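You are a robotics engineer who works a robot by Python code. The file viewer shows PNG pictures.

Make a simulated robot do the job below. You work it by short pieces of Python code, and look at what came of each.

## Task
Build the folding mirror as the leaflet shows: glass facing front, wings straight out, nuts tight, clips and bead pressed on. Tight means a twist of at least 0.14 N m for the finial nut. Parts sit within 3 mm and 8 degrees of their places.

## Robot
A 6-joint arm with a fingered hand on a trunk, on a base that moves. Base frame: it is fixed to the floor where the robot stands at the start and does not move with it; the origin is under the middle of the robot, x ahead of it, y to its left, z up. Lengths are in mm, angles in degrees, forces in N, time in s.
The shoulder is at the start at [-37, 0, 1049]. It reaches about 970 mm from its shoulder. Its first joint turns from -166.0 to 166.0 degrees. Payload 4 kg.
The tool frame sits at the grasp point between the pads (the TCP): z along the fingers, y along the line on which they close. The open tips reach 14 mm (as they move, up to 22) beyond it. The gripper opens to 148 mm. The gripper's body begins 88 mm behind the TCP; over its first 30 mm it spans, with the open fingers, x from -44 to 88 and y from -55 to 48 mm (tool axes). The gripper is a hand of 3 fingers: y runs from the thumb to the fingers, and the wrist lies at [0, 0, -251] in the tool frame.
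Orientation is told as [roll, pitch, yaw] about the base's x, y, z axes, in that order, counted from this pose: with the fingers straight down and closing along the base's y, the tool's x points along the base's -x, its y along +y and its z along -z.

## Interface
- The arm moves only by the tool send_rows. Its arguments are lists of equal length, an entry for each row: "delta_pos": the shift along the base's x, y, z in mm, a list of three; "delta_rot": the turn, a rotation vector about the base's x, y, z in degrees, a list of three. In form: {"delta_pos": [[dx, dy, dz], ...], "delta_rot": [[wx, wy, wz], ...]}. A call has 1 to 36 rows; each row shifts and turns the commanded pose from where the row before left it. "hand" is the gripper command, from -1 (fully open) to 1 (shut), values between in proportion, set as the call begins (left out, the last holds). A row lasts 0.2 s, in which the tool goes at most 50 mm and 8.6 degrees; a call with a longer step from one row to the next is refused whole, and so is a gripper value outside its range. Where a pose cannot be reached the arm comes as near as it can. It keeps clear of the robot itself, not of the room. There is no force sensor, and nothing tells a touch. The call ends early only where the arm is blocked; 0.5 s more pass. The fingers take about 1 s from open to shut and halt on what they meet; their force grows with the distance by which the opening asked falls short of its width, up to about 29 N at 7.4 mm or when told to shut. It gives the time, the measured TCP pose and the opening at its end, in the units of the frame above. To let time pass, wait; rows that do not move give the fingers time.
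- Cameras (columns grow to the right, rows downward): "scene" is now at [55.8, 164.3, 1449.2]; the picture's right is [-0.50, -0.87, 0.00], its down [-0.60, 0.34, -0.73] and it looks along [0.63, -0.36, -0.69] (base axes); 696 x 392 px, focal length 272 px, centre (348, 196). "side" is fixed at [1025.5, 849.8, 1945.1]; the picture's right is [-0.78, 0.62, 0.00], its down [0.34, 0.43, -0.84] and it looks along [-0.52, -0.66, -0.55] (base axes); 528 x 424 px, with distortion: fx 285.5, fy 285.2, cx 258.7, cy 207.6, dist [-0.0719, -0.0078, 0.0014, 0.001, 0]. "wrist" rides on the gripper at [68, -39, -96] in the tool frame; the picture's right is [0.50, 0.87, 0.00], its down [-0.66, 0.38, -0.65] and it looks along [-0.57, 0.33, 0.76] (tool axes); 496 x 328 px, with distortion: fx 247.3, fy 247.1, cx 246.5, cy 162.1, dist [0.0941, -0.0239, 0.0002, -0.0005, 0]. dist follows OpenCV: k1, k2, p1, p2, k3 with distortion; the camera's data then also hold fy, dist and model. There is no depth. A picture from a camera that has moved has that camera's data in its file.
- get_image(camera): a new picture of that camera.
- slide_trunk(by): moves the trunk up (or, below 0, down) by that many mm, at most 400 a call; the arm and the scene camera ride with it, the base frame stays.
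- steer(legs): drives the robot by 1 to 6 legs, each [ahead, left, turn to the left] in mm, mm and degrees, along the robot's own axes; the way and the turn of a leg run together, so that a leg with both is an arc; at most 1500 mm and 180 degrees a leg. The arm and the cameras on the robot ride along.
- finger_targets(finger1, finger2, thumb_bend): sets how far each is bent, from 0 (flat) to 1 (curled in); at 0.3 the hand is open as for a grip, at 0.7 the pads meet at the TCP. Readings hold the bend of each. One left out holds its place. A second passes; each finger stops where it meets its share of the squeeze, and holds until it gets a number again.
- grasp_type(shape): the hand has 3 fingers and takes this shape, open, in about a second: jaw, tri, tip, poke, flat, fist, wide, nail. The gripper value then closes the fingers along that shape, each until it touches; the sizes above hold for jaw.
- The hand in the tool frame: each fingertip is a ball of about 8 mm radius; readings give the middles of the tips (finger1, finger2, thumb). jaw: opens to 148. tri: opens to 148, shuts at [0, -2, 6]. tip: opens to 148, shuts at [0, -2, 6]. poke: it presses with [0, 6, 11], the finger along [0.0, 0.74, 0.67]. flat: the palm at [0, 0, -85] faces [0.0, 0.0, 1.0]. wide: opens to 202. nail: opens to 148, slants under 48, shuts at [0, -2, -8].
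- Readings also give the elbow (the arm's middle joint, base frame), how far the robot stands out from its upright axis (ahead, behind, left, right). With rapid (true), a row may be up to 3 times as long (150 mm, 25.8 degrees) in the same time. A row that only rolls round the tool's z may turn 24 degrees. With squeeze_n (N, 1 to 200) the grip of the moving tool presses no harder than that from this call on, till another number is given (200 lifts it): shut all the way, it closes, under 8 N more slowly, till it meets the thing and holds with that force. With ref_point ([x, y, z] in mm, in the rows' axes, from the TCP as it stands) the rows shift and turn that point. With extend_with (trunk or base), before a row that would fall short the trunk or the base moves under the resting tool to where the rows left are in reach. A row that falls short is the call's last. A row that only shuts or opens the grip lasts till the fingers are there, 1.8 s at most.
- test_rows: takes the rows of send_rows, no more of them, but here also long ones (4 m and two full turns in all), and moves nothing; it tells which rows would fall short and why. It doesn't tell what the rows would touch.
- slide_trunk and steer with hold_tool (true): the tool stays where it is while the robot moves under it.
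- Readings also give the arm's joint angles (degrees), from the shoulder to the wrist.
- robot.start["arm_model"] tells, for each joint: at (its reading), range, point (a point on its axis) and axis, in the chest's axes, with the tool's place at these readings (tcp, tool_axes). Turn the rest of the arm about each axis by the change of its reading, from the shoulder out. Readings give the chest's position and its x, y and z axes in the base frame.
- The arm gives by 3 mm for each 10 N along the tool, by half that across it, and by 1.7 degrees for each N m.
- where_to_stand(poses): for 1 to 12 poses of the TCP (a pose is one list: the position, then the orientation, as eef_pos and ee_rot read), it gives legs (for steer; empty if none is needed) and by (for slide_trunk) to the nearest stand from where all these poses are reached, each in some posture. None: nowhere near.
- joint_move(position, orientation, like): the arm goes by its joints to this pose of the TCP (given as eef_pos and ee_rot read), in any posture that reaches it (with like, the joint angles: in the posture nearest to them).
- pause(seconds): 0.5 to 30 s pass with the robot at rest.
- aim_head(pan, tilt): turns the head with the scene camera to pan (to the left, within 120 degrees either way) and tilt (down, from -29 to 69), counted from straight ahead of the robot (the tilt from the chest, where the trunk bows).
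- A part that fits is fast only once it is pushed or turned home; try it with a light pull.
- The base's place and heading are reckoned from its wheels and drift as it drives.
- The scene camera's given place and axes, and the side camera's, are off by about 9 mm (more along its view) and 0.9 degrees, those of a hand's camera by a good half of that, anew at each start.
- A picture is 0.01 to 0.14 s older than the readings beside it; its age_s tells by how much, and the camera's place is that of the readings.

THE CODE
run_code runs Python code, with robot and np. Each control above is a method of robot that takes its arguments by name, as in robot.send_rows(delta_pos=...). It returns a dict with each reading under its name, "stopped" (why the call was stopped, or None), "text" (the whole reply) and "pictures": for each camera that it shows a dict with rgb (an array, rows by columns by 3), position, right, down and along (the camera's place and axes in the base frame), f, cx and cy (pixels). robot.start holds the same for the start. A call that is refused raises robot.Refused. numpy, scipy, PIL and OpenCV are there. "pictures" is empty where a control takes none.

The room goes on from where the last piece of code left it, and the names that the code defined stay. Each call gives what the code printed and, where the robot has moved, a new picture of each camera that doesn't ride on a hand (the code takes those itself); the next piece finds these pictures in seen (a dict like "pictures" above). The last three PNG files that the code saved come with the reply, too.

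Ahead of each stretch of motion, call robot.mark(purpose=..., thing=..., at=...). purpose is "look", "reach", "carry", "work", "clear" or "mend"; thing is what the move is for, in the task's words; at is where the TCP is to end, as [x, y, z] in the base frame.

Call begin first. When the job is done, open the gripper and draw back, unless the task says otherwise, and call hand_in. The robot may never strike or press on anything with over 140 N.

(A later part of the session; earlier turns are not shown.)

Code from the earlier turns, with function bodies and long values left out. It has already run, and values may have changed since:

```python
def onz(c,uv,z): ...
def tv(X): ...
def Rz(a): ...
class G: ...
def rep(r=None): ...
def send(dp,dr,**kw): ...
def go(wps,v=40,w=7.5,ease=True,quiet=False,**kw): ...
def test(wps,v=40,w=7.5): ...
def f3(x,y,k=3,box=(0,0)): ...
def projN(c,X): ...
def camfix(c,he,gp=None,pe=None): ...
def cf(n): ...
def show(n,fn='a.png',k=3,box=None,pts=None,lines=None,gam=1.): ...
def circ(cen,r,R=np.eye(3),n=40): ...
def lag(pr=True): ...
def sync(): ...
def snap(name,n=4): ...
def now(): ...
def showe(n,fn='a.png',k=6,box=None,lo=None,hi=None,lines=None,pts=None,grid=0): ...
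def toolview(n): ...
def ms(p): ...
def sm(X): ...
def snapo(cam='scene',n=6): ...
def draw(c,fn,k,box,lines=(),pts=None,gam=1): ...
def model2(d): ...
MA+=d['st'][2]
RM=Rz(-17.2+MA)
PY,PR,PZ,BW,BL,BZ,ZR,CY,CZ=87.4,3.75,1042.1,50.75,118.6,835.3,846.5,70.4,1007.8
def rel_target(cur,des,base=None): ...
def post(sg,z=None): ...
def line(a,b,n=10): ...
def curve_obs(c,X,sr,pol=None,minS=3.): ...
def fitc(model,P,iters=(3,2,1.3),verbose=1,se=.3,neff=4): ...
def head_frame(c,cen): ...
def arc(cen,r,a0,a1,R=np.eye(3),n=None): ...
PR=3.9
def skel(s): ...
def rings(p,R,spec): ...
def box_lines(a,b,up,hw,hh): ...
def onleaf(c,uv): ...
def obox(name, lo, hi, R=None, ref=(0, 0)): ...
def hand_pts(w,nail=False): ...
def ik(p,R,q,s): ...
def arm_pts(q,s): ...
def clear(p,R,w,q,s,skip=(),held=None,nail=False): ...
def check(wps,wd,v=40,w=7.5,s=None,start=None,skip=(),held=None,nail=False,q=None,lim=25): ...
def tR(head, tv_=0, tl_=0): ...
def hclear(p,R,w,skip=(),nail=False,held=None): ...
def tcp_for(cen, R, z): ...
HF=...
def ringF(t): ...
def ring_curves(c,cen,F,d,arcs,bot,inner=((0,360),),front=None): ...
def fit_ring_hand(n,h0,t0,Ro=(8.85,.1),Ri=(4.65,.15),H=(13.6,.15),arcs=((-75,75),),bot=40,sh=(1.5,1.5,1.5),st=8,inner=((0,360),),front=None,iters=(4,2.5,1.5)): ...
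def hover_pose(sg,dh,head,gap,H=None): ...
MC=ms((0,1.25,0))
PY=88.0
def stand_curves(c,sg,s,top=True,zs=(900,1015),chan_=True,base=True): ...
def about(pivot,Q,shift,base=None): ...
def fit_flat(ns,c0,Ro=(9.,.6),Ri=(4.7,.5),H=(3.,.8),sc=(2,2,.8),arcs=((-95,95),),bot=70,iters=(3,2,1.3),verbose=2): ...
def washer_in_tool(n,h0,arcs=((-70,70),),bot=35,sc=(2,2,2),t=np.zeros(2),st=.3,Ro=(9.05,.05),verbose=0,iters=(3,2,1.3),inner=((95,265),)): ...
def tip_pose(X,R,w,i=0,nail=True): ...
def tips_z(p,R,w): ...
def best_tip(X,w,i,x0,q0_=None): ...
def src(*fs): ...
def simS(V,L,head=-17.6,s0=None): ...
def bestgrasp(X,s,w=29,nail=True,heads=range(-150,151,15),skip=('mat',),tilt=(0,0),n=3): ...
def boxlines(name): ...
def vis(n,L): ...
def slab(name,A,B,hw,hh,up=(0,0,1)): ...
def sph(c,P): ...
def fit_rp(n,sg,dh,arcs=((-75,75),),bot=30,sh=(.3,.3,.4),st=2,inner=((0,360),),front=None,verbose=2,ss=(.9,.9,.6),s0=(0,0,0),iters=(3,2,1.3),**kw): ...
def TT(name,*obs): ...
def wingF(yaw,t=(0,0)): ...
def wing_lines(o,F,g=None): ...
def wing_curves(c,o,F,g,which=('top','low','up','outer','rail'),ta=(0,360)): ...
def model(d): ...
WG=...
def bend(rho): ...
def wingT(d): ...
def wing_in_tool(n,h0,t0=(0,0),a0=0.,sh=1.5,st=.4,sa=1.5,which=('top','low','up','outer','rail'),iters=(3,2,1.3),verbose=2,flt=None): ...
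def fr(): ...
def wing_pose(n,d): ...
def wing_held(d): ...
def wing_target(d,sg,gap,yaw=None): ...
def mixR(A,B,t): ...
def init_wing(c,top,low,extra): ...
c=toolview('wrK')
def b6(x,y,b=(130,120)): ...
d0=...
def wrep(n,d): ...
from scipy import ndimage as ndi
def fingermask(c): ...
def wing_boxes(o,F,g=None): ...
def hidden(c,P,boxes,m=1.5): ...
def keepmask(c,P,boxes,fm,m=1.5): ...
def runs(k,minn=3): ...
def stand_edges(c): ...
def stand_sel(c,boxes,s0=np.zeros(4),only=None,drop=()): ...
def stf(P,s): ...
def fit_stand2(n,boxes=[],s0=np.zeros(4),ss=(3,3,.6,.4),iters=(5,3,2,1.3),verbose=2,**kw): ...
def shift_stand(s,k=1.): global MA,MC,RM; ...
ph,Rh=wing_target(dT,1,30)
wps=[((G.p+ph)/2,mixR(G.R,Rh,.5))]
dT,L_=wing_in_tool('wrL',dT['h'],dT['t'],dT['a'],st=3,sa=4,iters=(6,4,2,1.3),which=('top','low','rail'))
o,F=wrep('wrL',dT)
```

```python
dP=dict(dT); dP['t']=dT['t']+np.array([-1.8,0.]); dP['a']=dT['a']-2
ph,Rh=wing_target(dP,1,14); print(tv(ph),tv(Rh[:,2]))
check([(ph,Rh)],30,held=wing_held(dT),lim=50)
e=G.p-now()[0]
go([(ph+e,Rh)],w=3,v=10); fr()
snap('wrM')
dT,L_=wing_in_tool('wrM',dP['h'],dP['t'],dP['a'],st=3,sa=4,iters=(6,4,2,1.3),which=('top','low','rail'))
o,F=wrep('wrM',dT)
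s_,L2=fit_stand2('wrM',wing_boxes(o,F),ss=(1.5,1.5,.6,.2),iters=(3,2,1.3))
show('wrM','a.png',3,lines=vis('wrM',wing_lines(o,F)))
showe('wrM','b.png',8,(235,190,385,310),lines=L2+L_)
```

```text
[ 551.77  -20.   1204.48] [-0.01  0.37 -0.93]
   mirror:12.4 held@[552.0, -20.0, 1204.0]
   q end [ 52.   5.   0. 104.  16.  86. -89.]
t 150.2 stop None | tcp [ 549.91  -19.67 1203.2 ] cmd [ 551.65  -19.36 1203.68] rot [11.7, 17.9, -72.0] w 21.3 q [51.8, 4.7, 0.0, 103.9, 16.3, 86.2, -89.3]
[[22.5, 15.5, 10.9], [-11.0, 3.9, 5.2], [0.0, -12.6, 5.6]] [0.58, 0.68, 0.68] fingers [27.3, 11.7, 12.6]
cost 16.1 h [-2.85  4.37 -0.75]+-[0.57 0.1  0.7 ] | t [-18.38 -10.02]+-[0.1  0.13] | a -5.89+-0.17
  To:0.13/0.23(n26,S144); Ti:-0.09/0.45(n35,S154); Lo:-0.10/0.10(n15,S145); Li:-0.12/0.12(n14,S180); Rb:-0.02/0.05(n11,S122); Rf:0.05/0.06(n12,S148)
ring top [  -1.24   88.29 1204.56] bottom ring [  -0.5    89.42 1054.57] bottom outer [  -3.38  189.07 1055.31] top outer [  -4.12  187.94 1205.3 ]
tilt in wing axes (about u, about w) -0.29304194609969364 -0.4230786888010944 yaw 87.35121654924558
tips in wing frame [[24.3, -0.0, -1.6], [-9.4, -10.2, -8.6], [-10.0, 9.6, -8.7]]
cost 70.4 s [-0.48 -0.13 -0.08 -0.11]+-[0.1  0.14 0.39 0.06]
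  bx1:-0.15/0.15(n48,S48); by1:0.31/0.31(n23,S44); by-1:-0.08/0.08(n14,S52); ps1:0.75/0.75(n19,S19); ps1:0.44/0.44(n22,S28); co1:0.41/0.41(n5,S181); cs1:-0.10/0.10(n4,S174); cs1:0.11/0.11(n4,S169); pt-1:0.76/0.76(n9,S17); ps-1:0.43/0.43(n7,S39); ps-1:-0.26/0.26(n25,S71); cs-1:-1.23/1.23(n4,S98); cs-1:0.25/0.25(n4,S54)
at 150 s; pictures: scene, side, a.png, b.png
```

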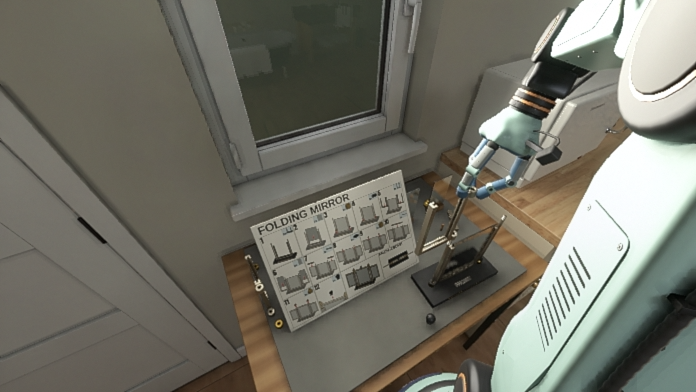

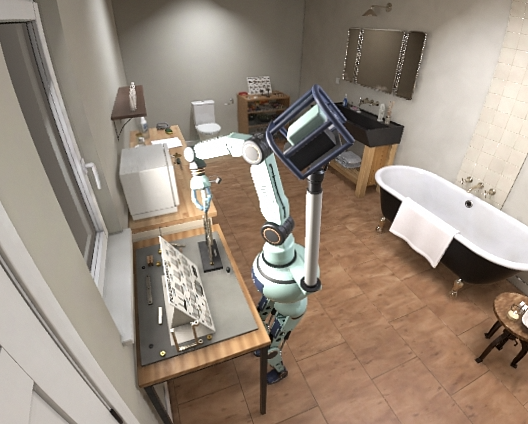

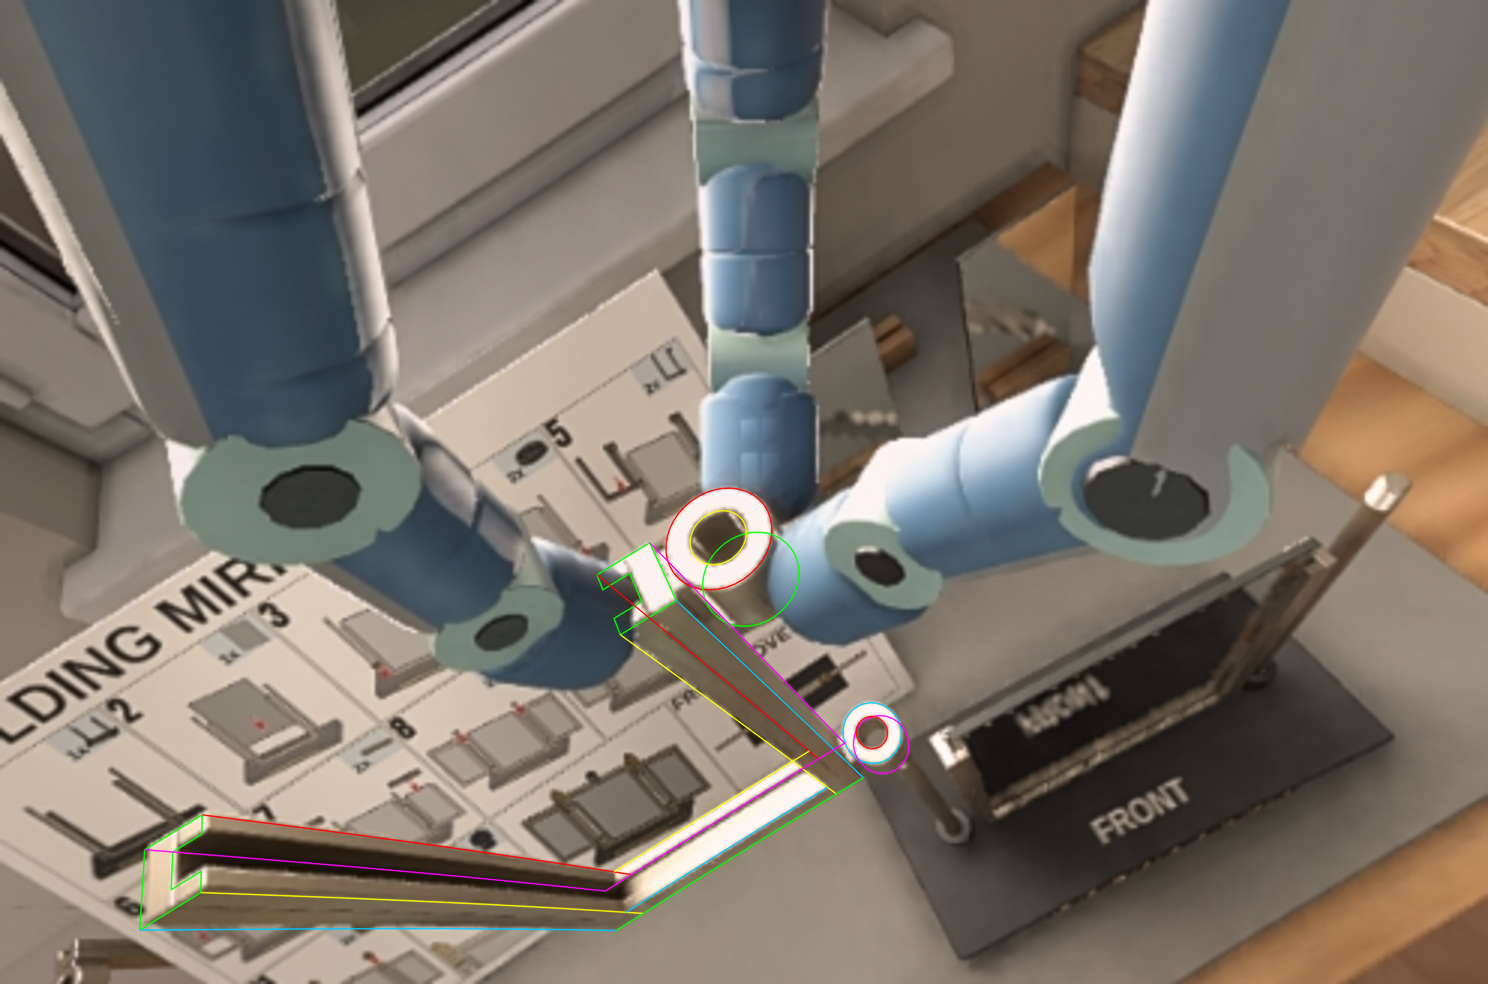

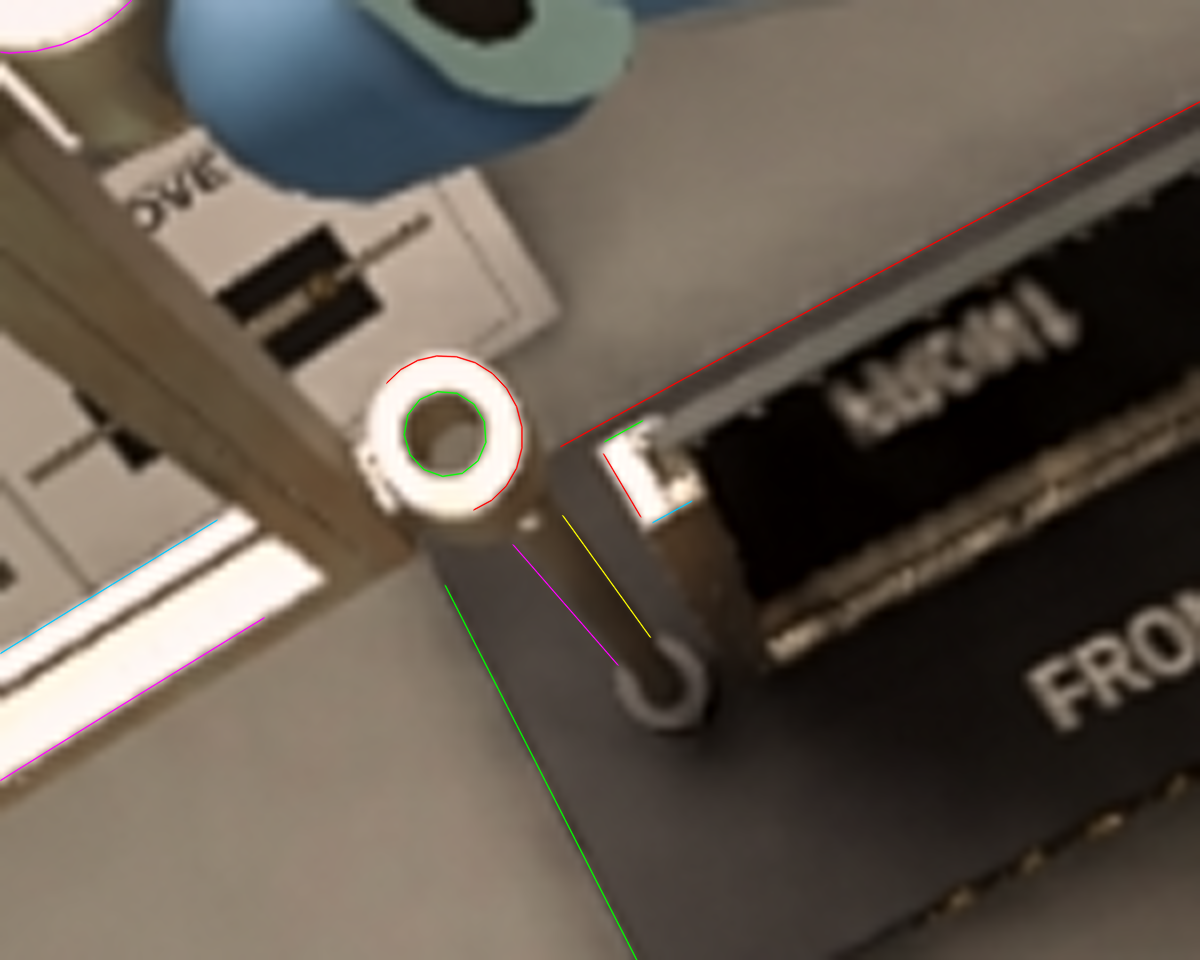

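```python
def wing_off(n,dT,sg,which=('top','low','rail','outer'),zb=-150,only=None,pic=None,flt=None):
    d,L_=wing_in_tool(n,dT['h'],dT['t'],dT['a'],st=3,sa=4,iters=(4,2,1.3),which=which,flt=flt)
    o,F=wrep(n,d); t=str(sg)
    s_,L2=fit_stand2(n,wing_boxes(o,F),ss=(1.5,1.5,.4,.1),iters=(3,2,1.3),only=only or('ps'+t,'co'+t,'cs'+t,'pt'+t,'bx'))
    pp=sm(stf(np.array([0,sg*PY,PZ]),s_)); print('OFF low',sm(o+F@[0,0,-150])-pp,'OFF top',sm(o+F@[0,0,-16])-pp)
    return d,o,F,pp,L_+L2
dT,o,F,pp,L_=wing_off('wrM',dT,1)
showe('wrM','b.png',12,(265,220,345,290),lines=L_+[circ(ms(pp),3.3),circ(ms(pp)-[0,0,14],4)],lo=0,hi=150)
```

```text
cost 25.6 h [-1.98  4.38 -1.66]+-[0.13 0.1  0.13] | t [-18.46  -9.76]+-[0.07 0.06] | a -6.13+-0.08
  To:0.12/0.18(n26,S144); Ti:-0.32/0.46(n34,S153); Lo:-0.26/0.26(n15,S147); Li:-0.12/0.17(n14,S177); Ob:0.07/0.07(n5,S205); Of:-0.11/0.11(n5,S94); Oe:-0.13/0.17(n6,S49); Oe1:0.05/0.05(n2,S138); Oe2:-0.21/0.21(n2,S93); Rb:-0.00/0.09(n11,S119); Rf:0.15/0.15(n12,S148)
ring top [  -0.47   88.32 1203.57] bottom ring [  -0.42   89.5  1053.57] bottom outer [  -2.97  189.16 1054.35] top outer [  -3.01  187.99 1204.35]
tilt in wing axes (about u, about w) -0.027828189669681962 -0.4482559464995145 yaw 87.1599045631266
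tips in wing frame [[24.3, 0.8, -0.6], [-9.3, -9.5, -7.6], [-10.1, 10.3, -7.8]]
cost 23.5 s [-0.34 -0.64 -0.05  0.  ]+-[0.16 0.16 0.4  0.08]
  bx1:-0.03/0.05(n48,S48); ps1:0.45/0.45(n21,S19); ps1:0.04/0.05(n22,S28); co1:0.88/0.88(n5,S181); cs1:-0.06/0.09(n4,S172); cs1:0.08/0.08(n4,S169)
OFF low [-0.09  2.14 11.52] OFF top [ -0.12   1.09 145.52]
at 150 s; pictures: b.png
```

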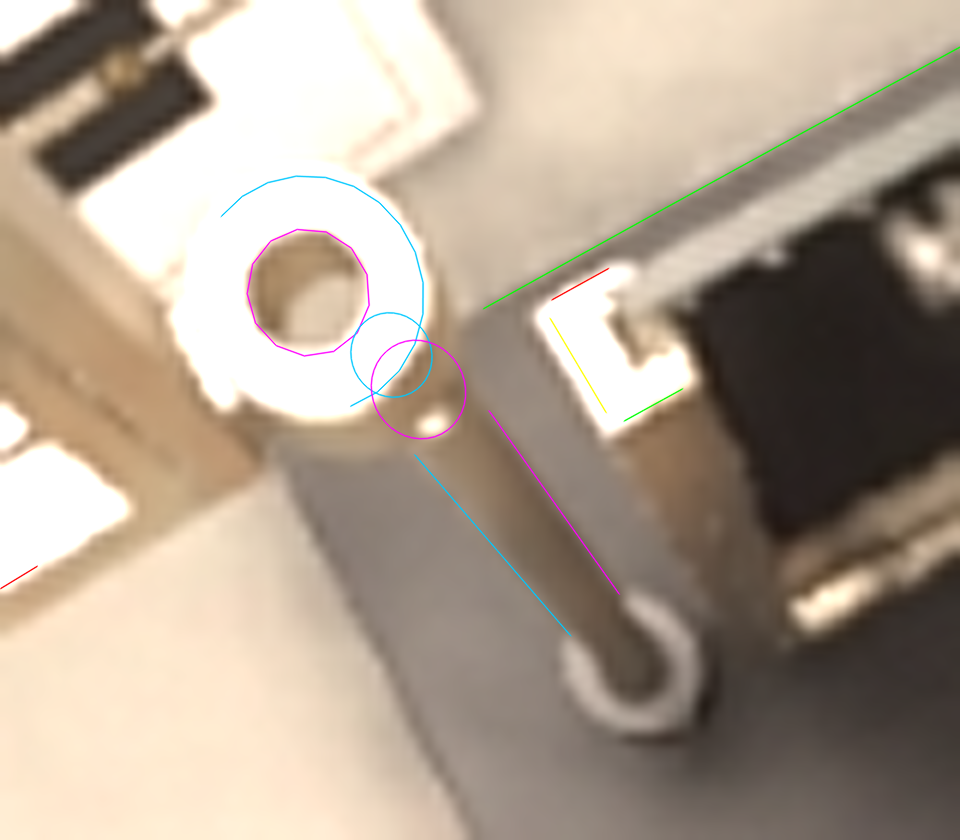

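```python
def wing_move(o,F,pp,sg,gap,yaw=None,base=None):
    p,R=base or (G.p,G.R)
    yw=np.degrees(np.arctan2(F[1,0],F[0,0])) if yaw is None else -17.2+yaw
    Q=Rz(yw)@F.T; ow=ms(pp)+[0,0,gap+150]; return ow+Q@(p-o),Q@R
pn,Rn=wing_move(o,F,pp,1,2.5,MA+90); print(sm(pn)-sm(G.p))
go([(pn,Rn,4)]); fr()
snap('wrN')
dT,o,F,pp,L_=wing_off('wrN',dT,1)
showe('wrN','b.png',12,(265,220,345,290),lines=L_+[circ(ms(pp),3.3),circ(ms(pp)-[0,0,14],4)],lo=0,hi=180)
```

```text
[ 0.01 -1.   -8.98]
t 151.3 stop None | tcp [ 552.67  -20.8  1193.9 ] cmd [ 551.59  -20.36 1194.7 ] rot [11.8, 17.9, -73.6] w 21.3 q [51.8, 5.0, 0.0, 105.2, 16.7, 84.3, -88.3]
[[22.5, 15.5, 10.9], [-11.0, 3.9, 5.2], [0.0, -12.6, 5.6]] [0.58, 0.68, 0.68] fingers [27.3, 11.7, 12.6]
cost 23.8 h [-2.04  4.38 -1.63]+-[0.12 0.09 0.13] | t [-18.12 -10.48]+-[0.07 0.05] | a -6.28+-0.08
  To:0.13/0.15(n26,S142); Ti:-0.35/0.43(n34,S163); Lo:-0.18/0.18(n15,S166); Li:-0.05/0.11(n14,S178); Ob:0.11/0.11(n5,S99); Of:-0.13/0.13(n5,S112); Oe:-0.38/0.38(n5,S74); Oe1:0.14/0.14(n3,S136); Oe2:-0.00/0.05(n3,S113); Rb:-0.07/0.07(n12,S113); Rf:0.15/0.15(n12,S157)
ring top [   1.54   86.8  1193.76] bottom ring [   3.68   87.83 1043.78] bottom outer [   4.38  187.53 1044.47] top outer [   2.24  186.49 1194.45]
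tilt in wing axes (about u, about w) -0.8144773384607203 -0.399970223359283 yaw 85.29134946092675
tips in wing frame [[24.3, 0.9, -0.6], [-9.3, -9.5, -7.8], [-10.1, 10.3, -7.7]]
cost 28.3 s [-0.13 -1.16 -0.06  0.  ]+-[0.16 0.17 0.4  0.08]
  bx1:-0.09/0.11(n45,S54); ps1:1.02/1.02(n22,S12); ps1:0.10/0.10(n23,S23); co1:0.70/0.70(n5,S195); cs1:0.03/0.08(n4,S188); cs1:0.02/0.02(n4,S175)
OFF low [3.81 0.99 1.74] OFF top [  1.9    0.07 135.72]
at 151 s; pictures: scene, side, b.png
```

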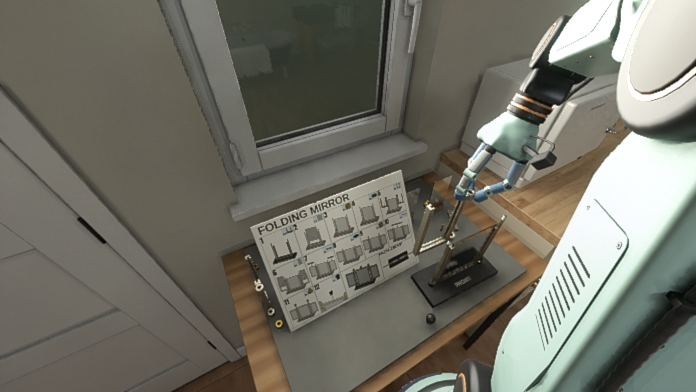

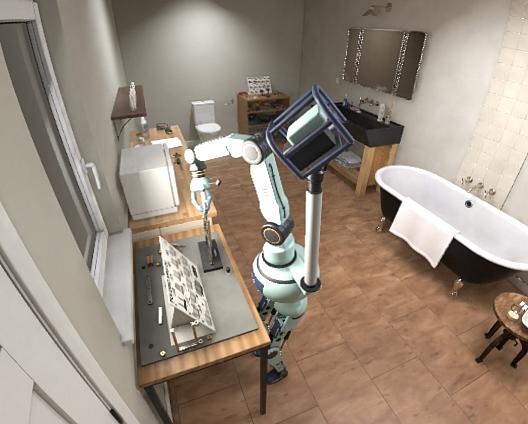

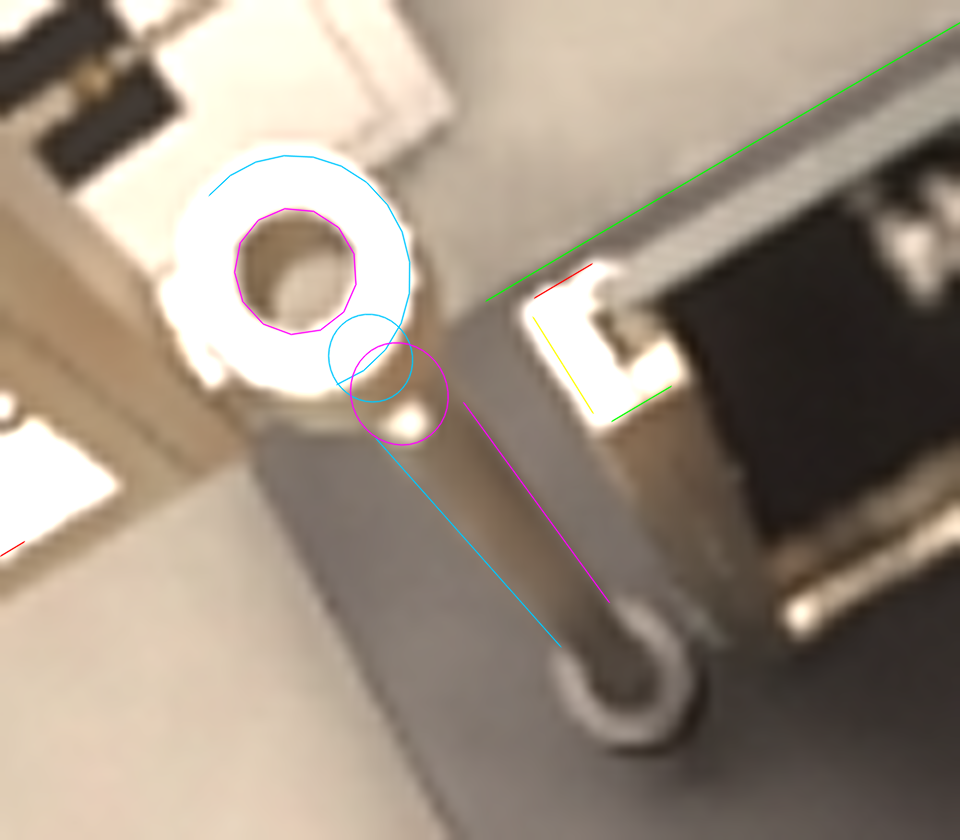

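```python
pn,Rn=wing_move(o,F,pp,1,2.2); print(sm(pn)-sm(G.p))
go([(pn,Rn,4)]); fr()
snap('wrO'); lag()
dT,o,F,pp,L_=wing_off('wrO',dT,1)
showe('wrO','b.png',12,(265,220,345,290),lines=L_+[circ(ms(pp),3.3),circ(ms(pp)-[0,0,14],4)],lo=0,hi=180)
```

```text
[-1.66  0.05  0.51]
t 152.0 stop None | tcp [ 549.86  -20.52 1195.7 ] cmd [ 549.94  -20.19 1195.21] rot [10.9, 17.8, -73.9] w 21.3 q [51.6, 4.9, 0.0, 105.0, 16.0, 84.6, -87.7]
[[22.5, 15.5, 10.9], [-11.0, 3.9, 5.2], [0.0, -12.6, 5.6]] [0.58, 0.68, 0.68] fingers [27.3, 11.7, 12.6]
true [ 549.74  -20.64 1194.82] lag [-0.19 -0.45 -0.39] rot lag [ 0.08 -0.14 -0.23]
cost 27.2 h [-2.1   4.37 -1.58]+-[0.13 0.09 0.13] | t [-18.05 -10.62]+-[0.07 0.06] | a -6.37+-0.08
  To:0.14/0.19(n25,S140); Ti:-0.34/0.44(n35,S158); Lo:-0.24/0.24(n15,S161); Li:-0.13/0.16(n14,S173); Ob:0.12/0.15(n5,S96); Of:-0.11/0.11(n5,S118); Oe:-0.26/0.29(n6,S61); Oe1:0.20/0.20(n2,S132); Oe2:0.02/0.04(n3,S125); Rb:-0.06/0.14(n12,S125); Rf:0.23/0.23(n12,S162)
ring top [  -0.84   87.42 1195.07] bottom ring [   0.03   87.27 1045.07] bottom outer [   0.94  186.97 1044.99] top outer [   0.07  187.11 1194.98]
tilt in wing axes (about u, about w) -0.33297523142300645 0.05128757943651983 yaw 85.17074609410783
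tips in wing frame [[24.3, 0.9, -0.7], [-9.3, -9.6, -7.8], [-10.2, 10.2, -7.7]]
cost 27.0 s [-0.57 -0.46 -0.06  0.02]+-[0.16 0.17 0.4  0.08]
  bx1:-0.11/0.11(n43,S52); ps1:0.87/0.87(n22,S13); ps1:0.10/0.10(n21,S20); co1:0.70/0.70(n5,S184); cs1:0.04/0.04(n4,S186); cs1:0.07/0.11(n4,S158)
OFF low [ 0.64 -0.27  3.04] OFF top [ -0.14  -0.14 137.04]
at 152 s; pictures: scene, side, b.png
```

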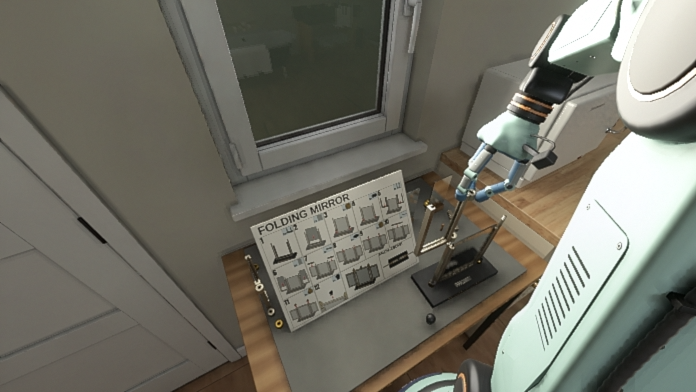

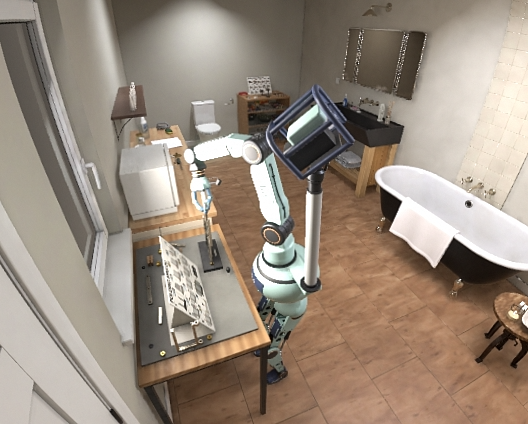

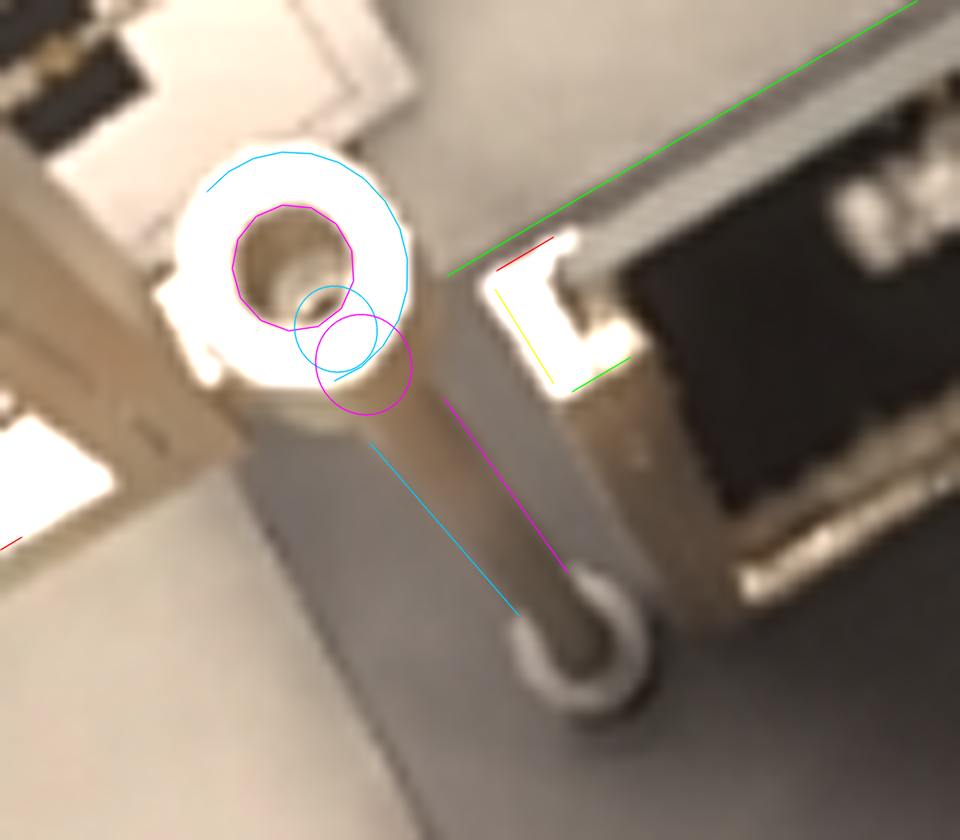

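```python
e=RM@np.array([-.55,.1,0])
send([e+[0,0,-1.5],[0,0,-2],[0,0,-2],[0,0,-2.5]],np.zeros((4,3))); rep(); fr()
snap('wrP'); lag()
dT,o,F,pp,L_=wing_off('wrP',dT,1)
showe('wrP','b.png',12,(265,220,345,290),lines=L_+[circ(ms(pp),3.3),circ(ms(pp)-[0,0,14],4)],lo=0,hi=220)
```

```text
t 153.3 stop None | tcp [ 548.97  -20.69 1188.5 ] cmd [ 549.4   -20.05 1187.21] rot [11.0, 18.0, -73.8] w 23.4 q [51.6, 5.1, 0.0, 106.0, 16.1, 83.6, -88.1]
[[22.5, 15.5, 10.9], [-7.9, 0.5, 2.7], [-0.1, -14.9, 6.7]] [0.58, 0.71, 0.67] fingers [27.3, 7.9, 14.9]
true [ 548.94  -20.56 1188.38] lag [-0.46 -0.51  1.17] rot lag [ 0.25 -0.08 -0.16]
cost 71.4 h [-6.37  3.72  0.11]+-[0.16 0.1  0.16] | t [-17.76 -11.89]+-[0.08 0.07] | a -8.14+-0.1
  To:0.02/0.16(n27,S132); Ti:-0.40/0.50(n36,S154); Lo:-0.10/0.20(n15,S169); Li:-0.11/0.23(n14,S194); Ob:0.15/0.42(n4,S147); Oe:-0.60/0.60(n2,S53); Oe2:-0.31/1.47(n3,S5); Rb:-0.57/0.92(n8,S166); Rf:-0.30/0.54(n5,S5)
ring top [  -5.75   87.87 1190.78] bottom ring [  -1.79   87.51 1040.83] bottom outer [   2.48  187.12 1040.7 ] top outer [  -1.48  187.48 1190.65]
tilt in wing axes (about u, about w) -1.517948670602785 0.07327022326822064 yaw 83.23987032730875
tips in wing frame [[24.0, -2.3, -2.8], [-9.8, -9.4, -7.5], [-11.8, 7.8, -11.2]]
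cost 28.7 s [ 0.19 -1.16 -0.05  0.02]+-[0.16 0.17 0.4  0.08]
  bx1:-0.07/0.09(n38,S56); ps1:0.61/0.61(n19,S17); ps1:0.09/0.09(n18,S27); co1:0.81/0.81(n5,S185); cs1:0.02/0.05(n4,S159); cs1:0.04/0.04(n4,S190)
OFF low [-1.94  0.67 -1.22] OFF top [ -5.48   0.99 132.73]
at 153 s; pictures: scene, side, b.png
```

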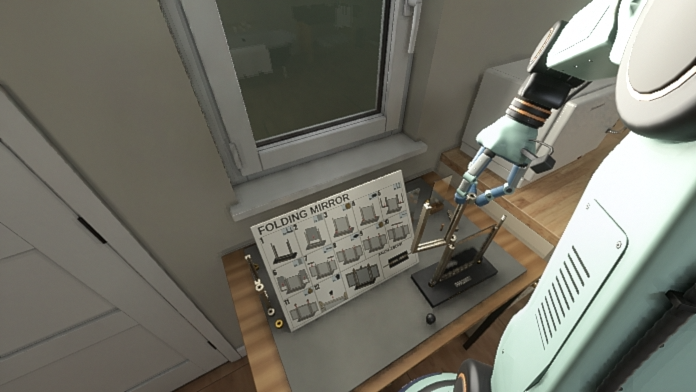

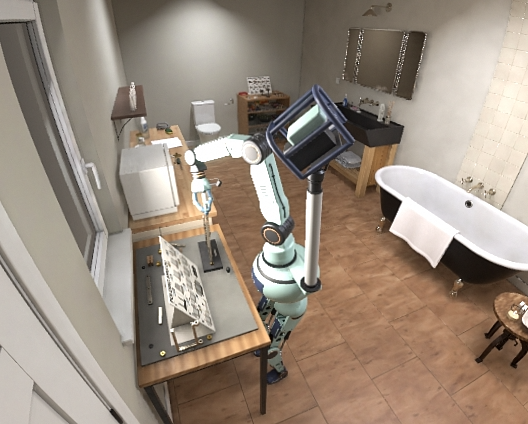

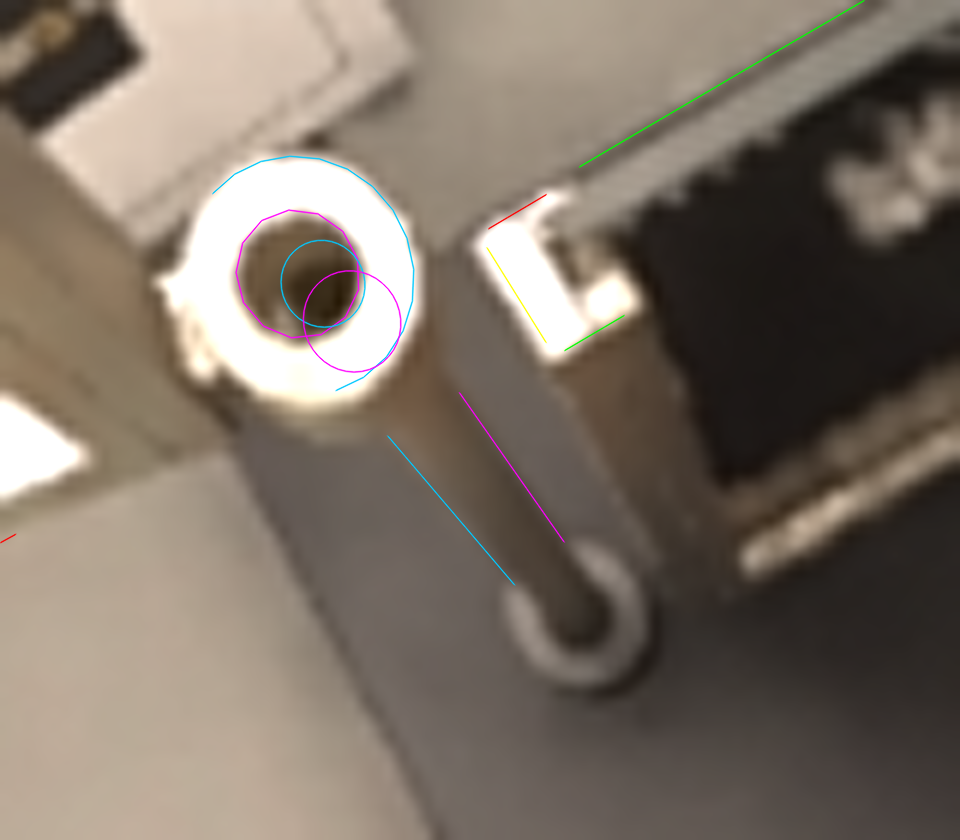

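```python
show('wrP','a.png',3,lines=vis('wrP',wing_lines(o,F)))
showe('wrP','b.png',10,(180,130,290,240),lo=0,hi=255)
```

```text
at 153 s; pictures: a.png, b.png
```

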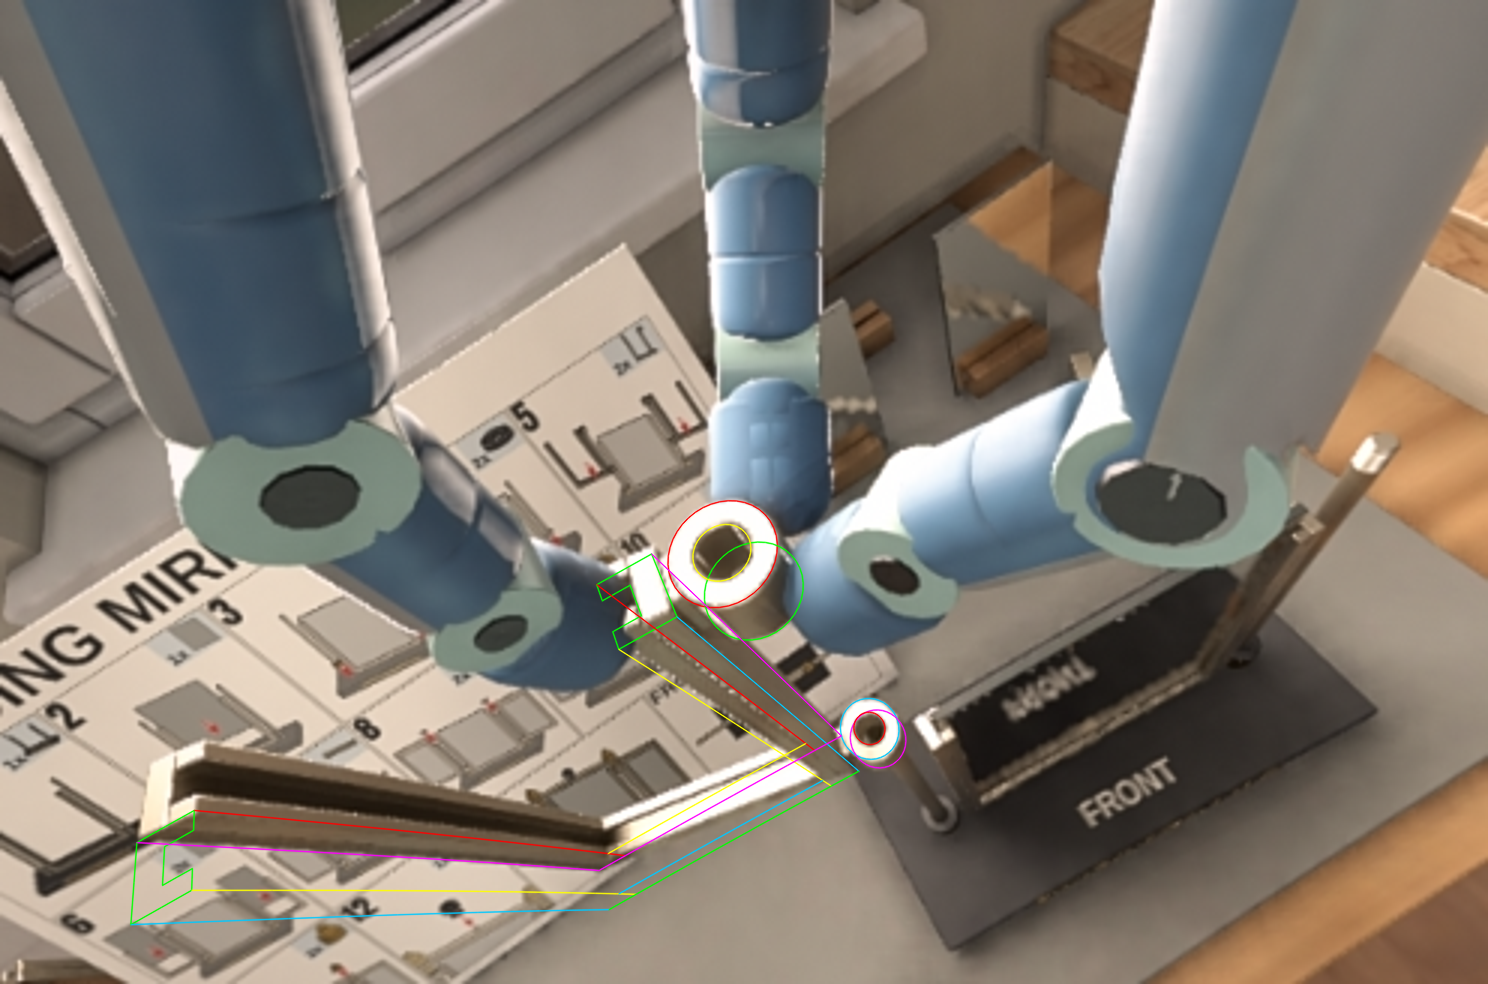

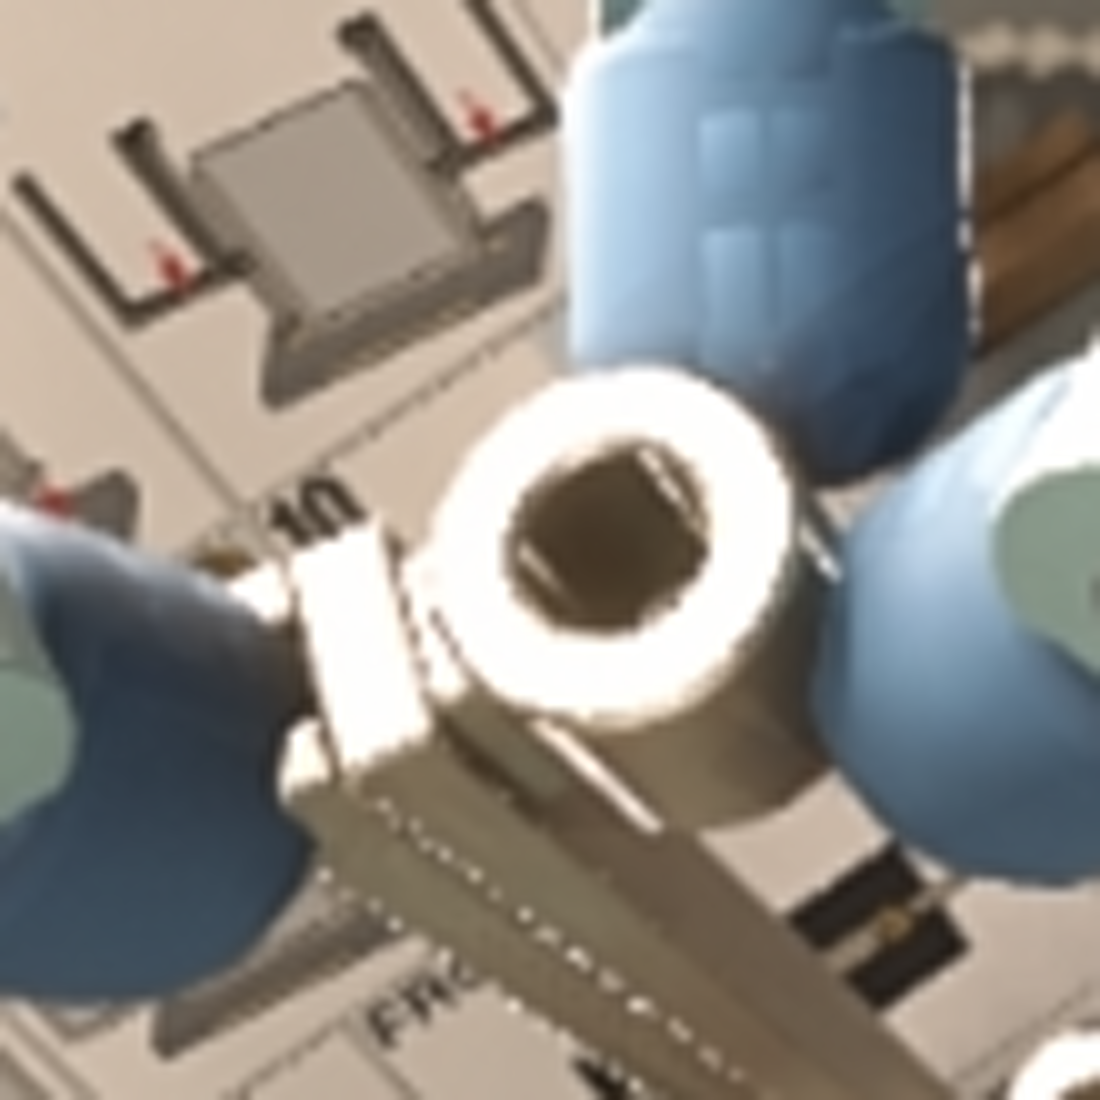

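```python
c=toolview('wrP')
d0=init_wing(c,(723,552),(870,728),[((90,5.85,-137.8),(620,851)),((90,-5.85,-137.8),(602,820)),((99.7,5.85,0),(137,843)),((99.7,-5.85,0),(152,768))])
dT,o,F,pp,L_=wing_off('wrP',d0,1)
showe('wrP','b.png',12,(265,220,345,290),lines=L_+[circ(ms(pp),3.3),circ(ms(pp)-[0,0,14],4)],lo=0,hi=220)
cS=camfix(snapo(),G.hs); draw(cS,'a.png',10,(410,170,500,290),lines=[l for l in wing_lines(o,F)]+[circ(ms(pp),3.9),circ(post(-1),3.9)])
```

```text
[ -6.88   3.52   0.72 -18.16 -12.12 -14.92] [ 0.2 -0.  -1.   0.5  2.5 -1.6 -1.3  1.4 -0.6 -0.4  0.3  0.3 -0.1]
cost 26.4 h [-6.11  3.79 -0.04]+-[0.13 0.1  0.13] | t [-17.88 -11.58]+-[0.07 0.05] | a -15.18+-0.08
  To:0.10/0.18(n27,S126); Ti:-0.33/0.47(n36,S158); Lo:-0.18/0.18(n15,S176); Li:-0.12/0.20(n14,S196); Ob:0.13/0.13(n5,S123); Of:-0.19/0.19(n5,S152); Oe:-0.04/0.08(n6,S74); Oe1:-0.17/0.17(n2,S139); Oe2:-0.14/0.14(n3,S160); Rb:-0.01/0.04(n12,S116); Rf:0.13/0.13(n12,S150)
ring top [  -5.49   87.88 1190.62] bottom ring [  -2.38   87.56 1040.65] bottom outer [  13.97  185.91 1040.78] top outer [  10.86  186.23 1190.75]
tilt in wing axes (about u, about w) -1.1915734667425972 -0.07410356536246483 yaw 76.26102169541079
tips in wing frame [[24.0, 0.9, -2.6], [-8.7, -10.3, -7.3], [-12.7, 6.5, -11.1]]
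cost 28.8 s [ 0.19 -1.16 -0.05  0.02]+-[0.16 0.17 0.4  0.08]
  bx1:-0.07/0.09(n38,S56); ps1:0.62/0.62(n19,S17); ps1:0.09/0.09(n17,S27); co1:0.81/0.81(n5,S187); cs1:0.03/0.06(n4,S159); cs1:0.03/0.03(n4,S191)
OFF low [-2.53  0.72 -1.4 ] OFF top [ -5.31   1.01 132.57]
at 153 s; pictures: b.png, a.png
```

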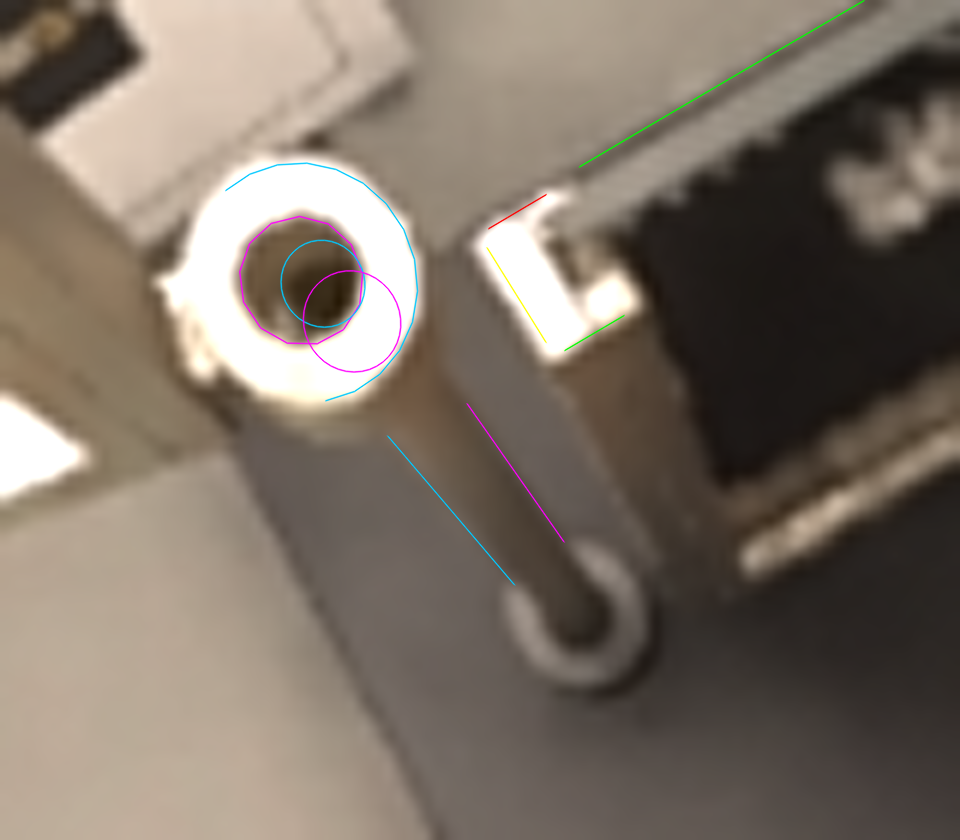

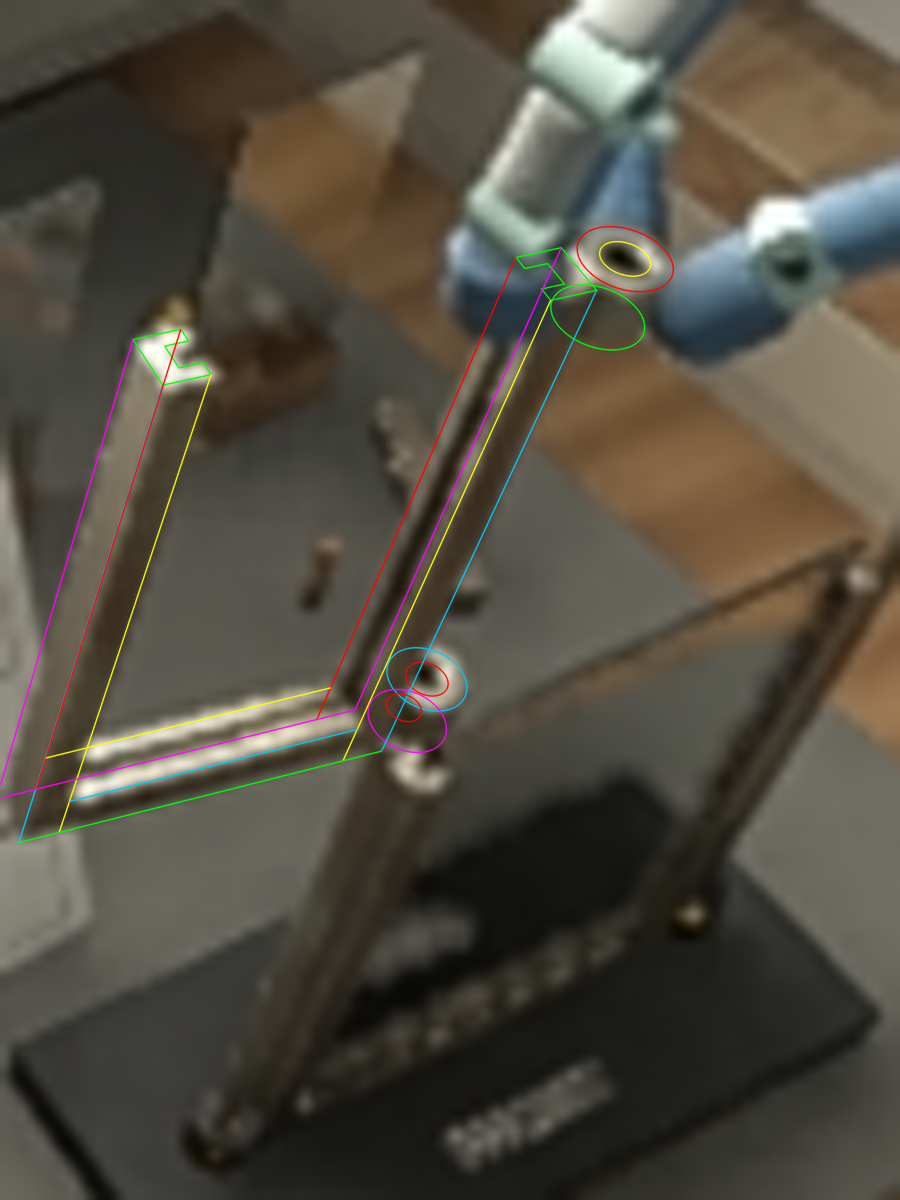

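```python
robot.mark(purpose='mend',thing='wing frame',at=(G.p+[0,0,5]).round(0).tolist())
send([[0,0,2.5],[0,0,3]],np.zeros((2,3))); rep(); fr()
snap('wrQ'); lag()
def wing_refit(n,dT,which=('top','low','rail','outer')):
    best=None
    for da in(0,-5,5,-10,10):
        import io,contextlib
        f=io.StringIO()
        with contextlib.redirect_stdout(f):
            d,_=wing_in_tool(n,dT['h'],dT['t'],dT['a'],st=4,sh=4,sa=4,iters=(9,6,4,2),which=('top','low'))
            d,_=wing_in_tool(n,d['h'],d['t'],dT['a']+da,st=3,sa=4,iters=(6,4,2,1.3),which=which)
        t=f.getvalue().strip().split('\n'); cost=float(t[-2].split()[1]); S=sum(int(x.split(',S')[1].split(')')[0]) for x in t[-1].split(';'))
        sc=cost-S/30
        if best is None or sc<best[0]: best=(sc,d)
    return best[1]
dT=wing_refit('wrQ',dT)
dT,o,F,pp,L_=wing_off('wrQ',dT,1)
show('wrQ','a.png',3,lines=vis('wrQ',wing_lines(o,F)))
showe('wrQ','b.png',12,(265,220,345,290),lines=L_+[circ(ms(pp),3.3),circ(ms(pp)-[0,0,14],4)],lo=0,hi=220)
```

```text
t 154.1 stop None | tcp [ 549.1   -19.08 1191.1 ] cmd [ 549.4   -20.05 1192.71] rot [11.0, 17.9, -74.0] w 23.0 q [51.6, 4.8, 0.0, 105.7, 16.0, 84.0, -87.9]
[[23.5, 17.9, 10.7], [-9.1, -1.4, 3.4], [-0.1, -12.4, 6.3]] [0.57, 0.71, 0.68] fingers [29.5, 9.2, 12.4]
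true [ 549.17  -19.17 1191.49] lag [-0.23  0.88 -1.22] rot lag [ 0.15 -0.17 -0.29]
cost 26.3 h [-4.8   6.68  0.1 ]+-[0.13 0.1  0.13] | t [-20.68  -9.42]+-[0.07 0.05] | a -14.1+-0.08
  To:0.15/0.19(n25,S125); Ti:-0.39/0.62(n36,S170); Lo:-0.19/0.19(n15,S166); Li:-0.08/0.18(n14,S187); Ob:0.08/0.08(n5,S63); Of:-0.16/0.19(n5,S151); Oe:-0.14/0.14(n6,S73); Oe1:0.24/0.24(n2,S139); Oe2:0.01/0.24(n3,S118); Rb:-0.05/0.05(n12,S137); Rf:0.14/0.15(n12,S158)
ring top [  -2.96   91.23 1194.51] bottom ring [  -7.56   86.29 1044.66] bottom outer [   6.07  184.99 1040.98] top outer [  10.66  189.93 1190.83]
tilt in wing axes (about u, about w) 1.479215850173198 2.112534257458372 yaw 77.83687381723445
tips in wing frame [[24.1, 1.1, -1.7], [-12.7, -7.7, -9.5], [-12.8, 6.6, -11.8]]
cost 25.1 s [ 0.66  0.07 -0.04  0.  ]+-[0.16 0.17 0.4  0.08]
  bx1:-0.04/0.12(n40,S59); ps1:0.50/0.50(n14,S17); ps1:0.03/0.06(n12,S29); co1:0.84/0.84(n5,S173); cs1:-0.04/0.04(n4,S164); cs1:0.06/0.06(n4,S183)
OFF low [-8.21 -1.78  2.59] OFF top [ -4.11   2.63 136.46]
at 154 s; pictures: scene, side, a.png, b.png
```

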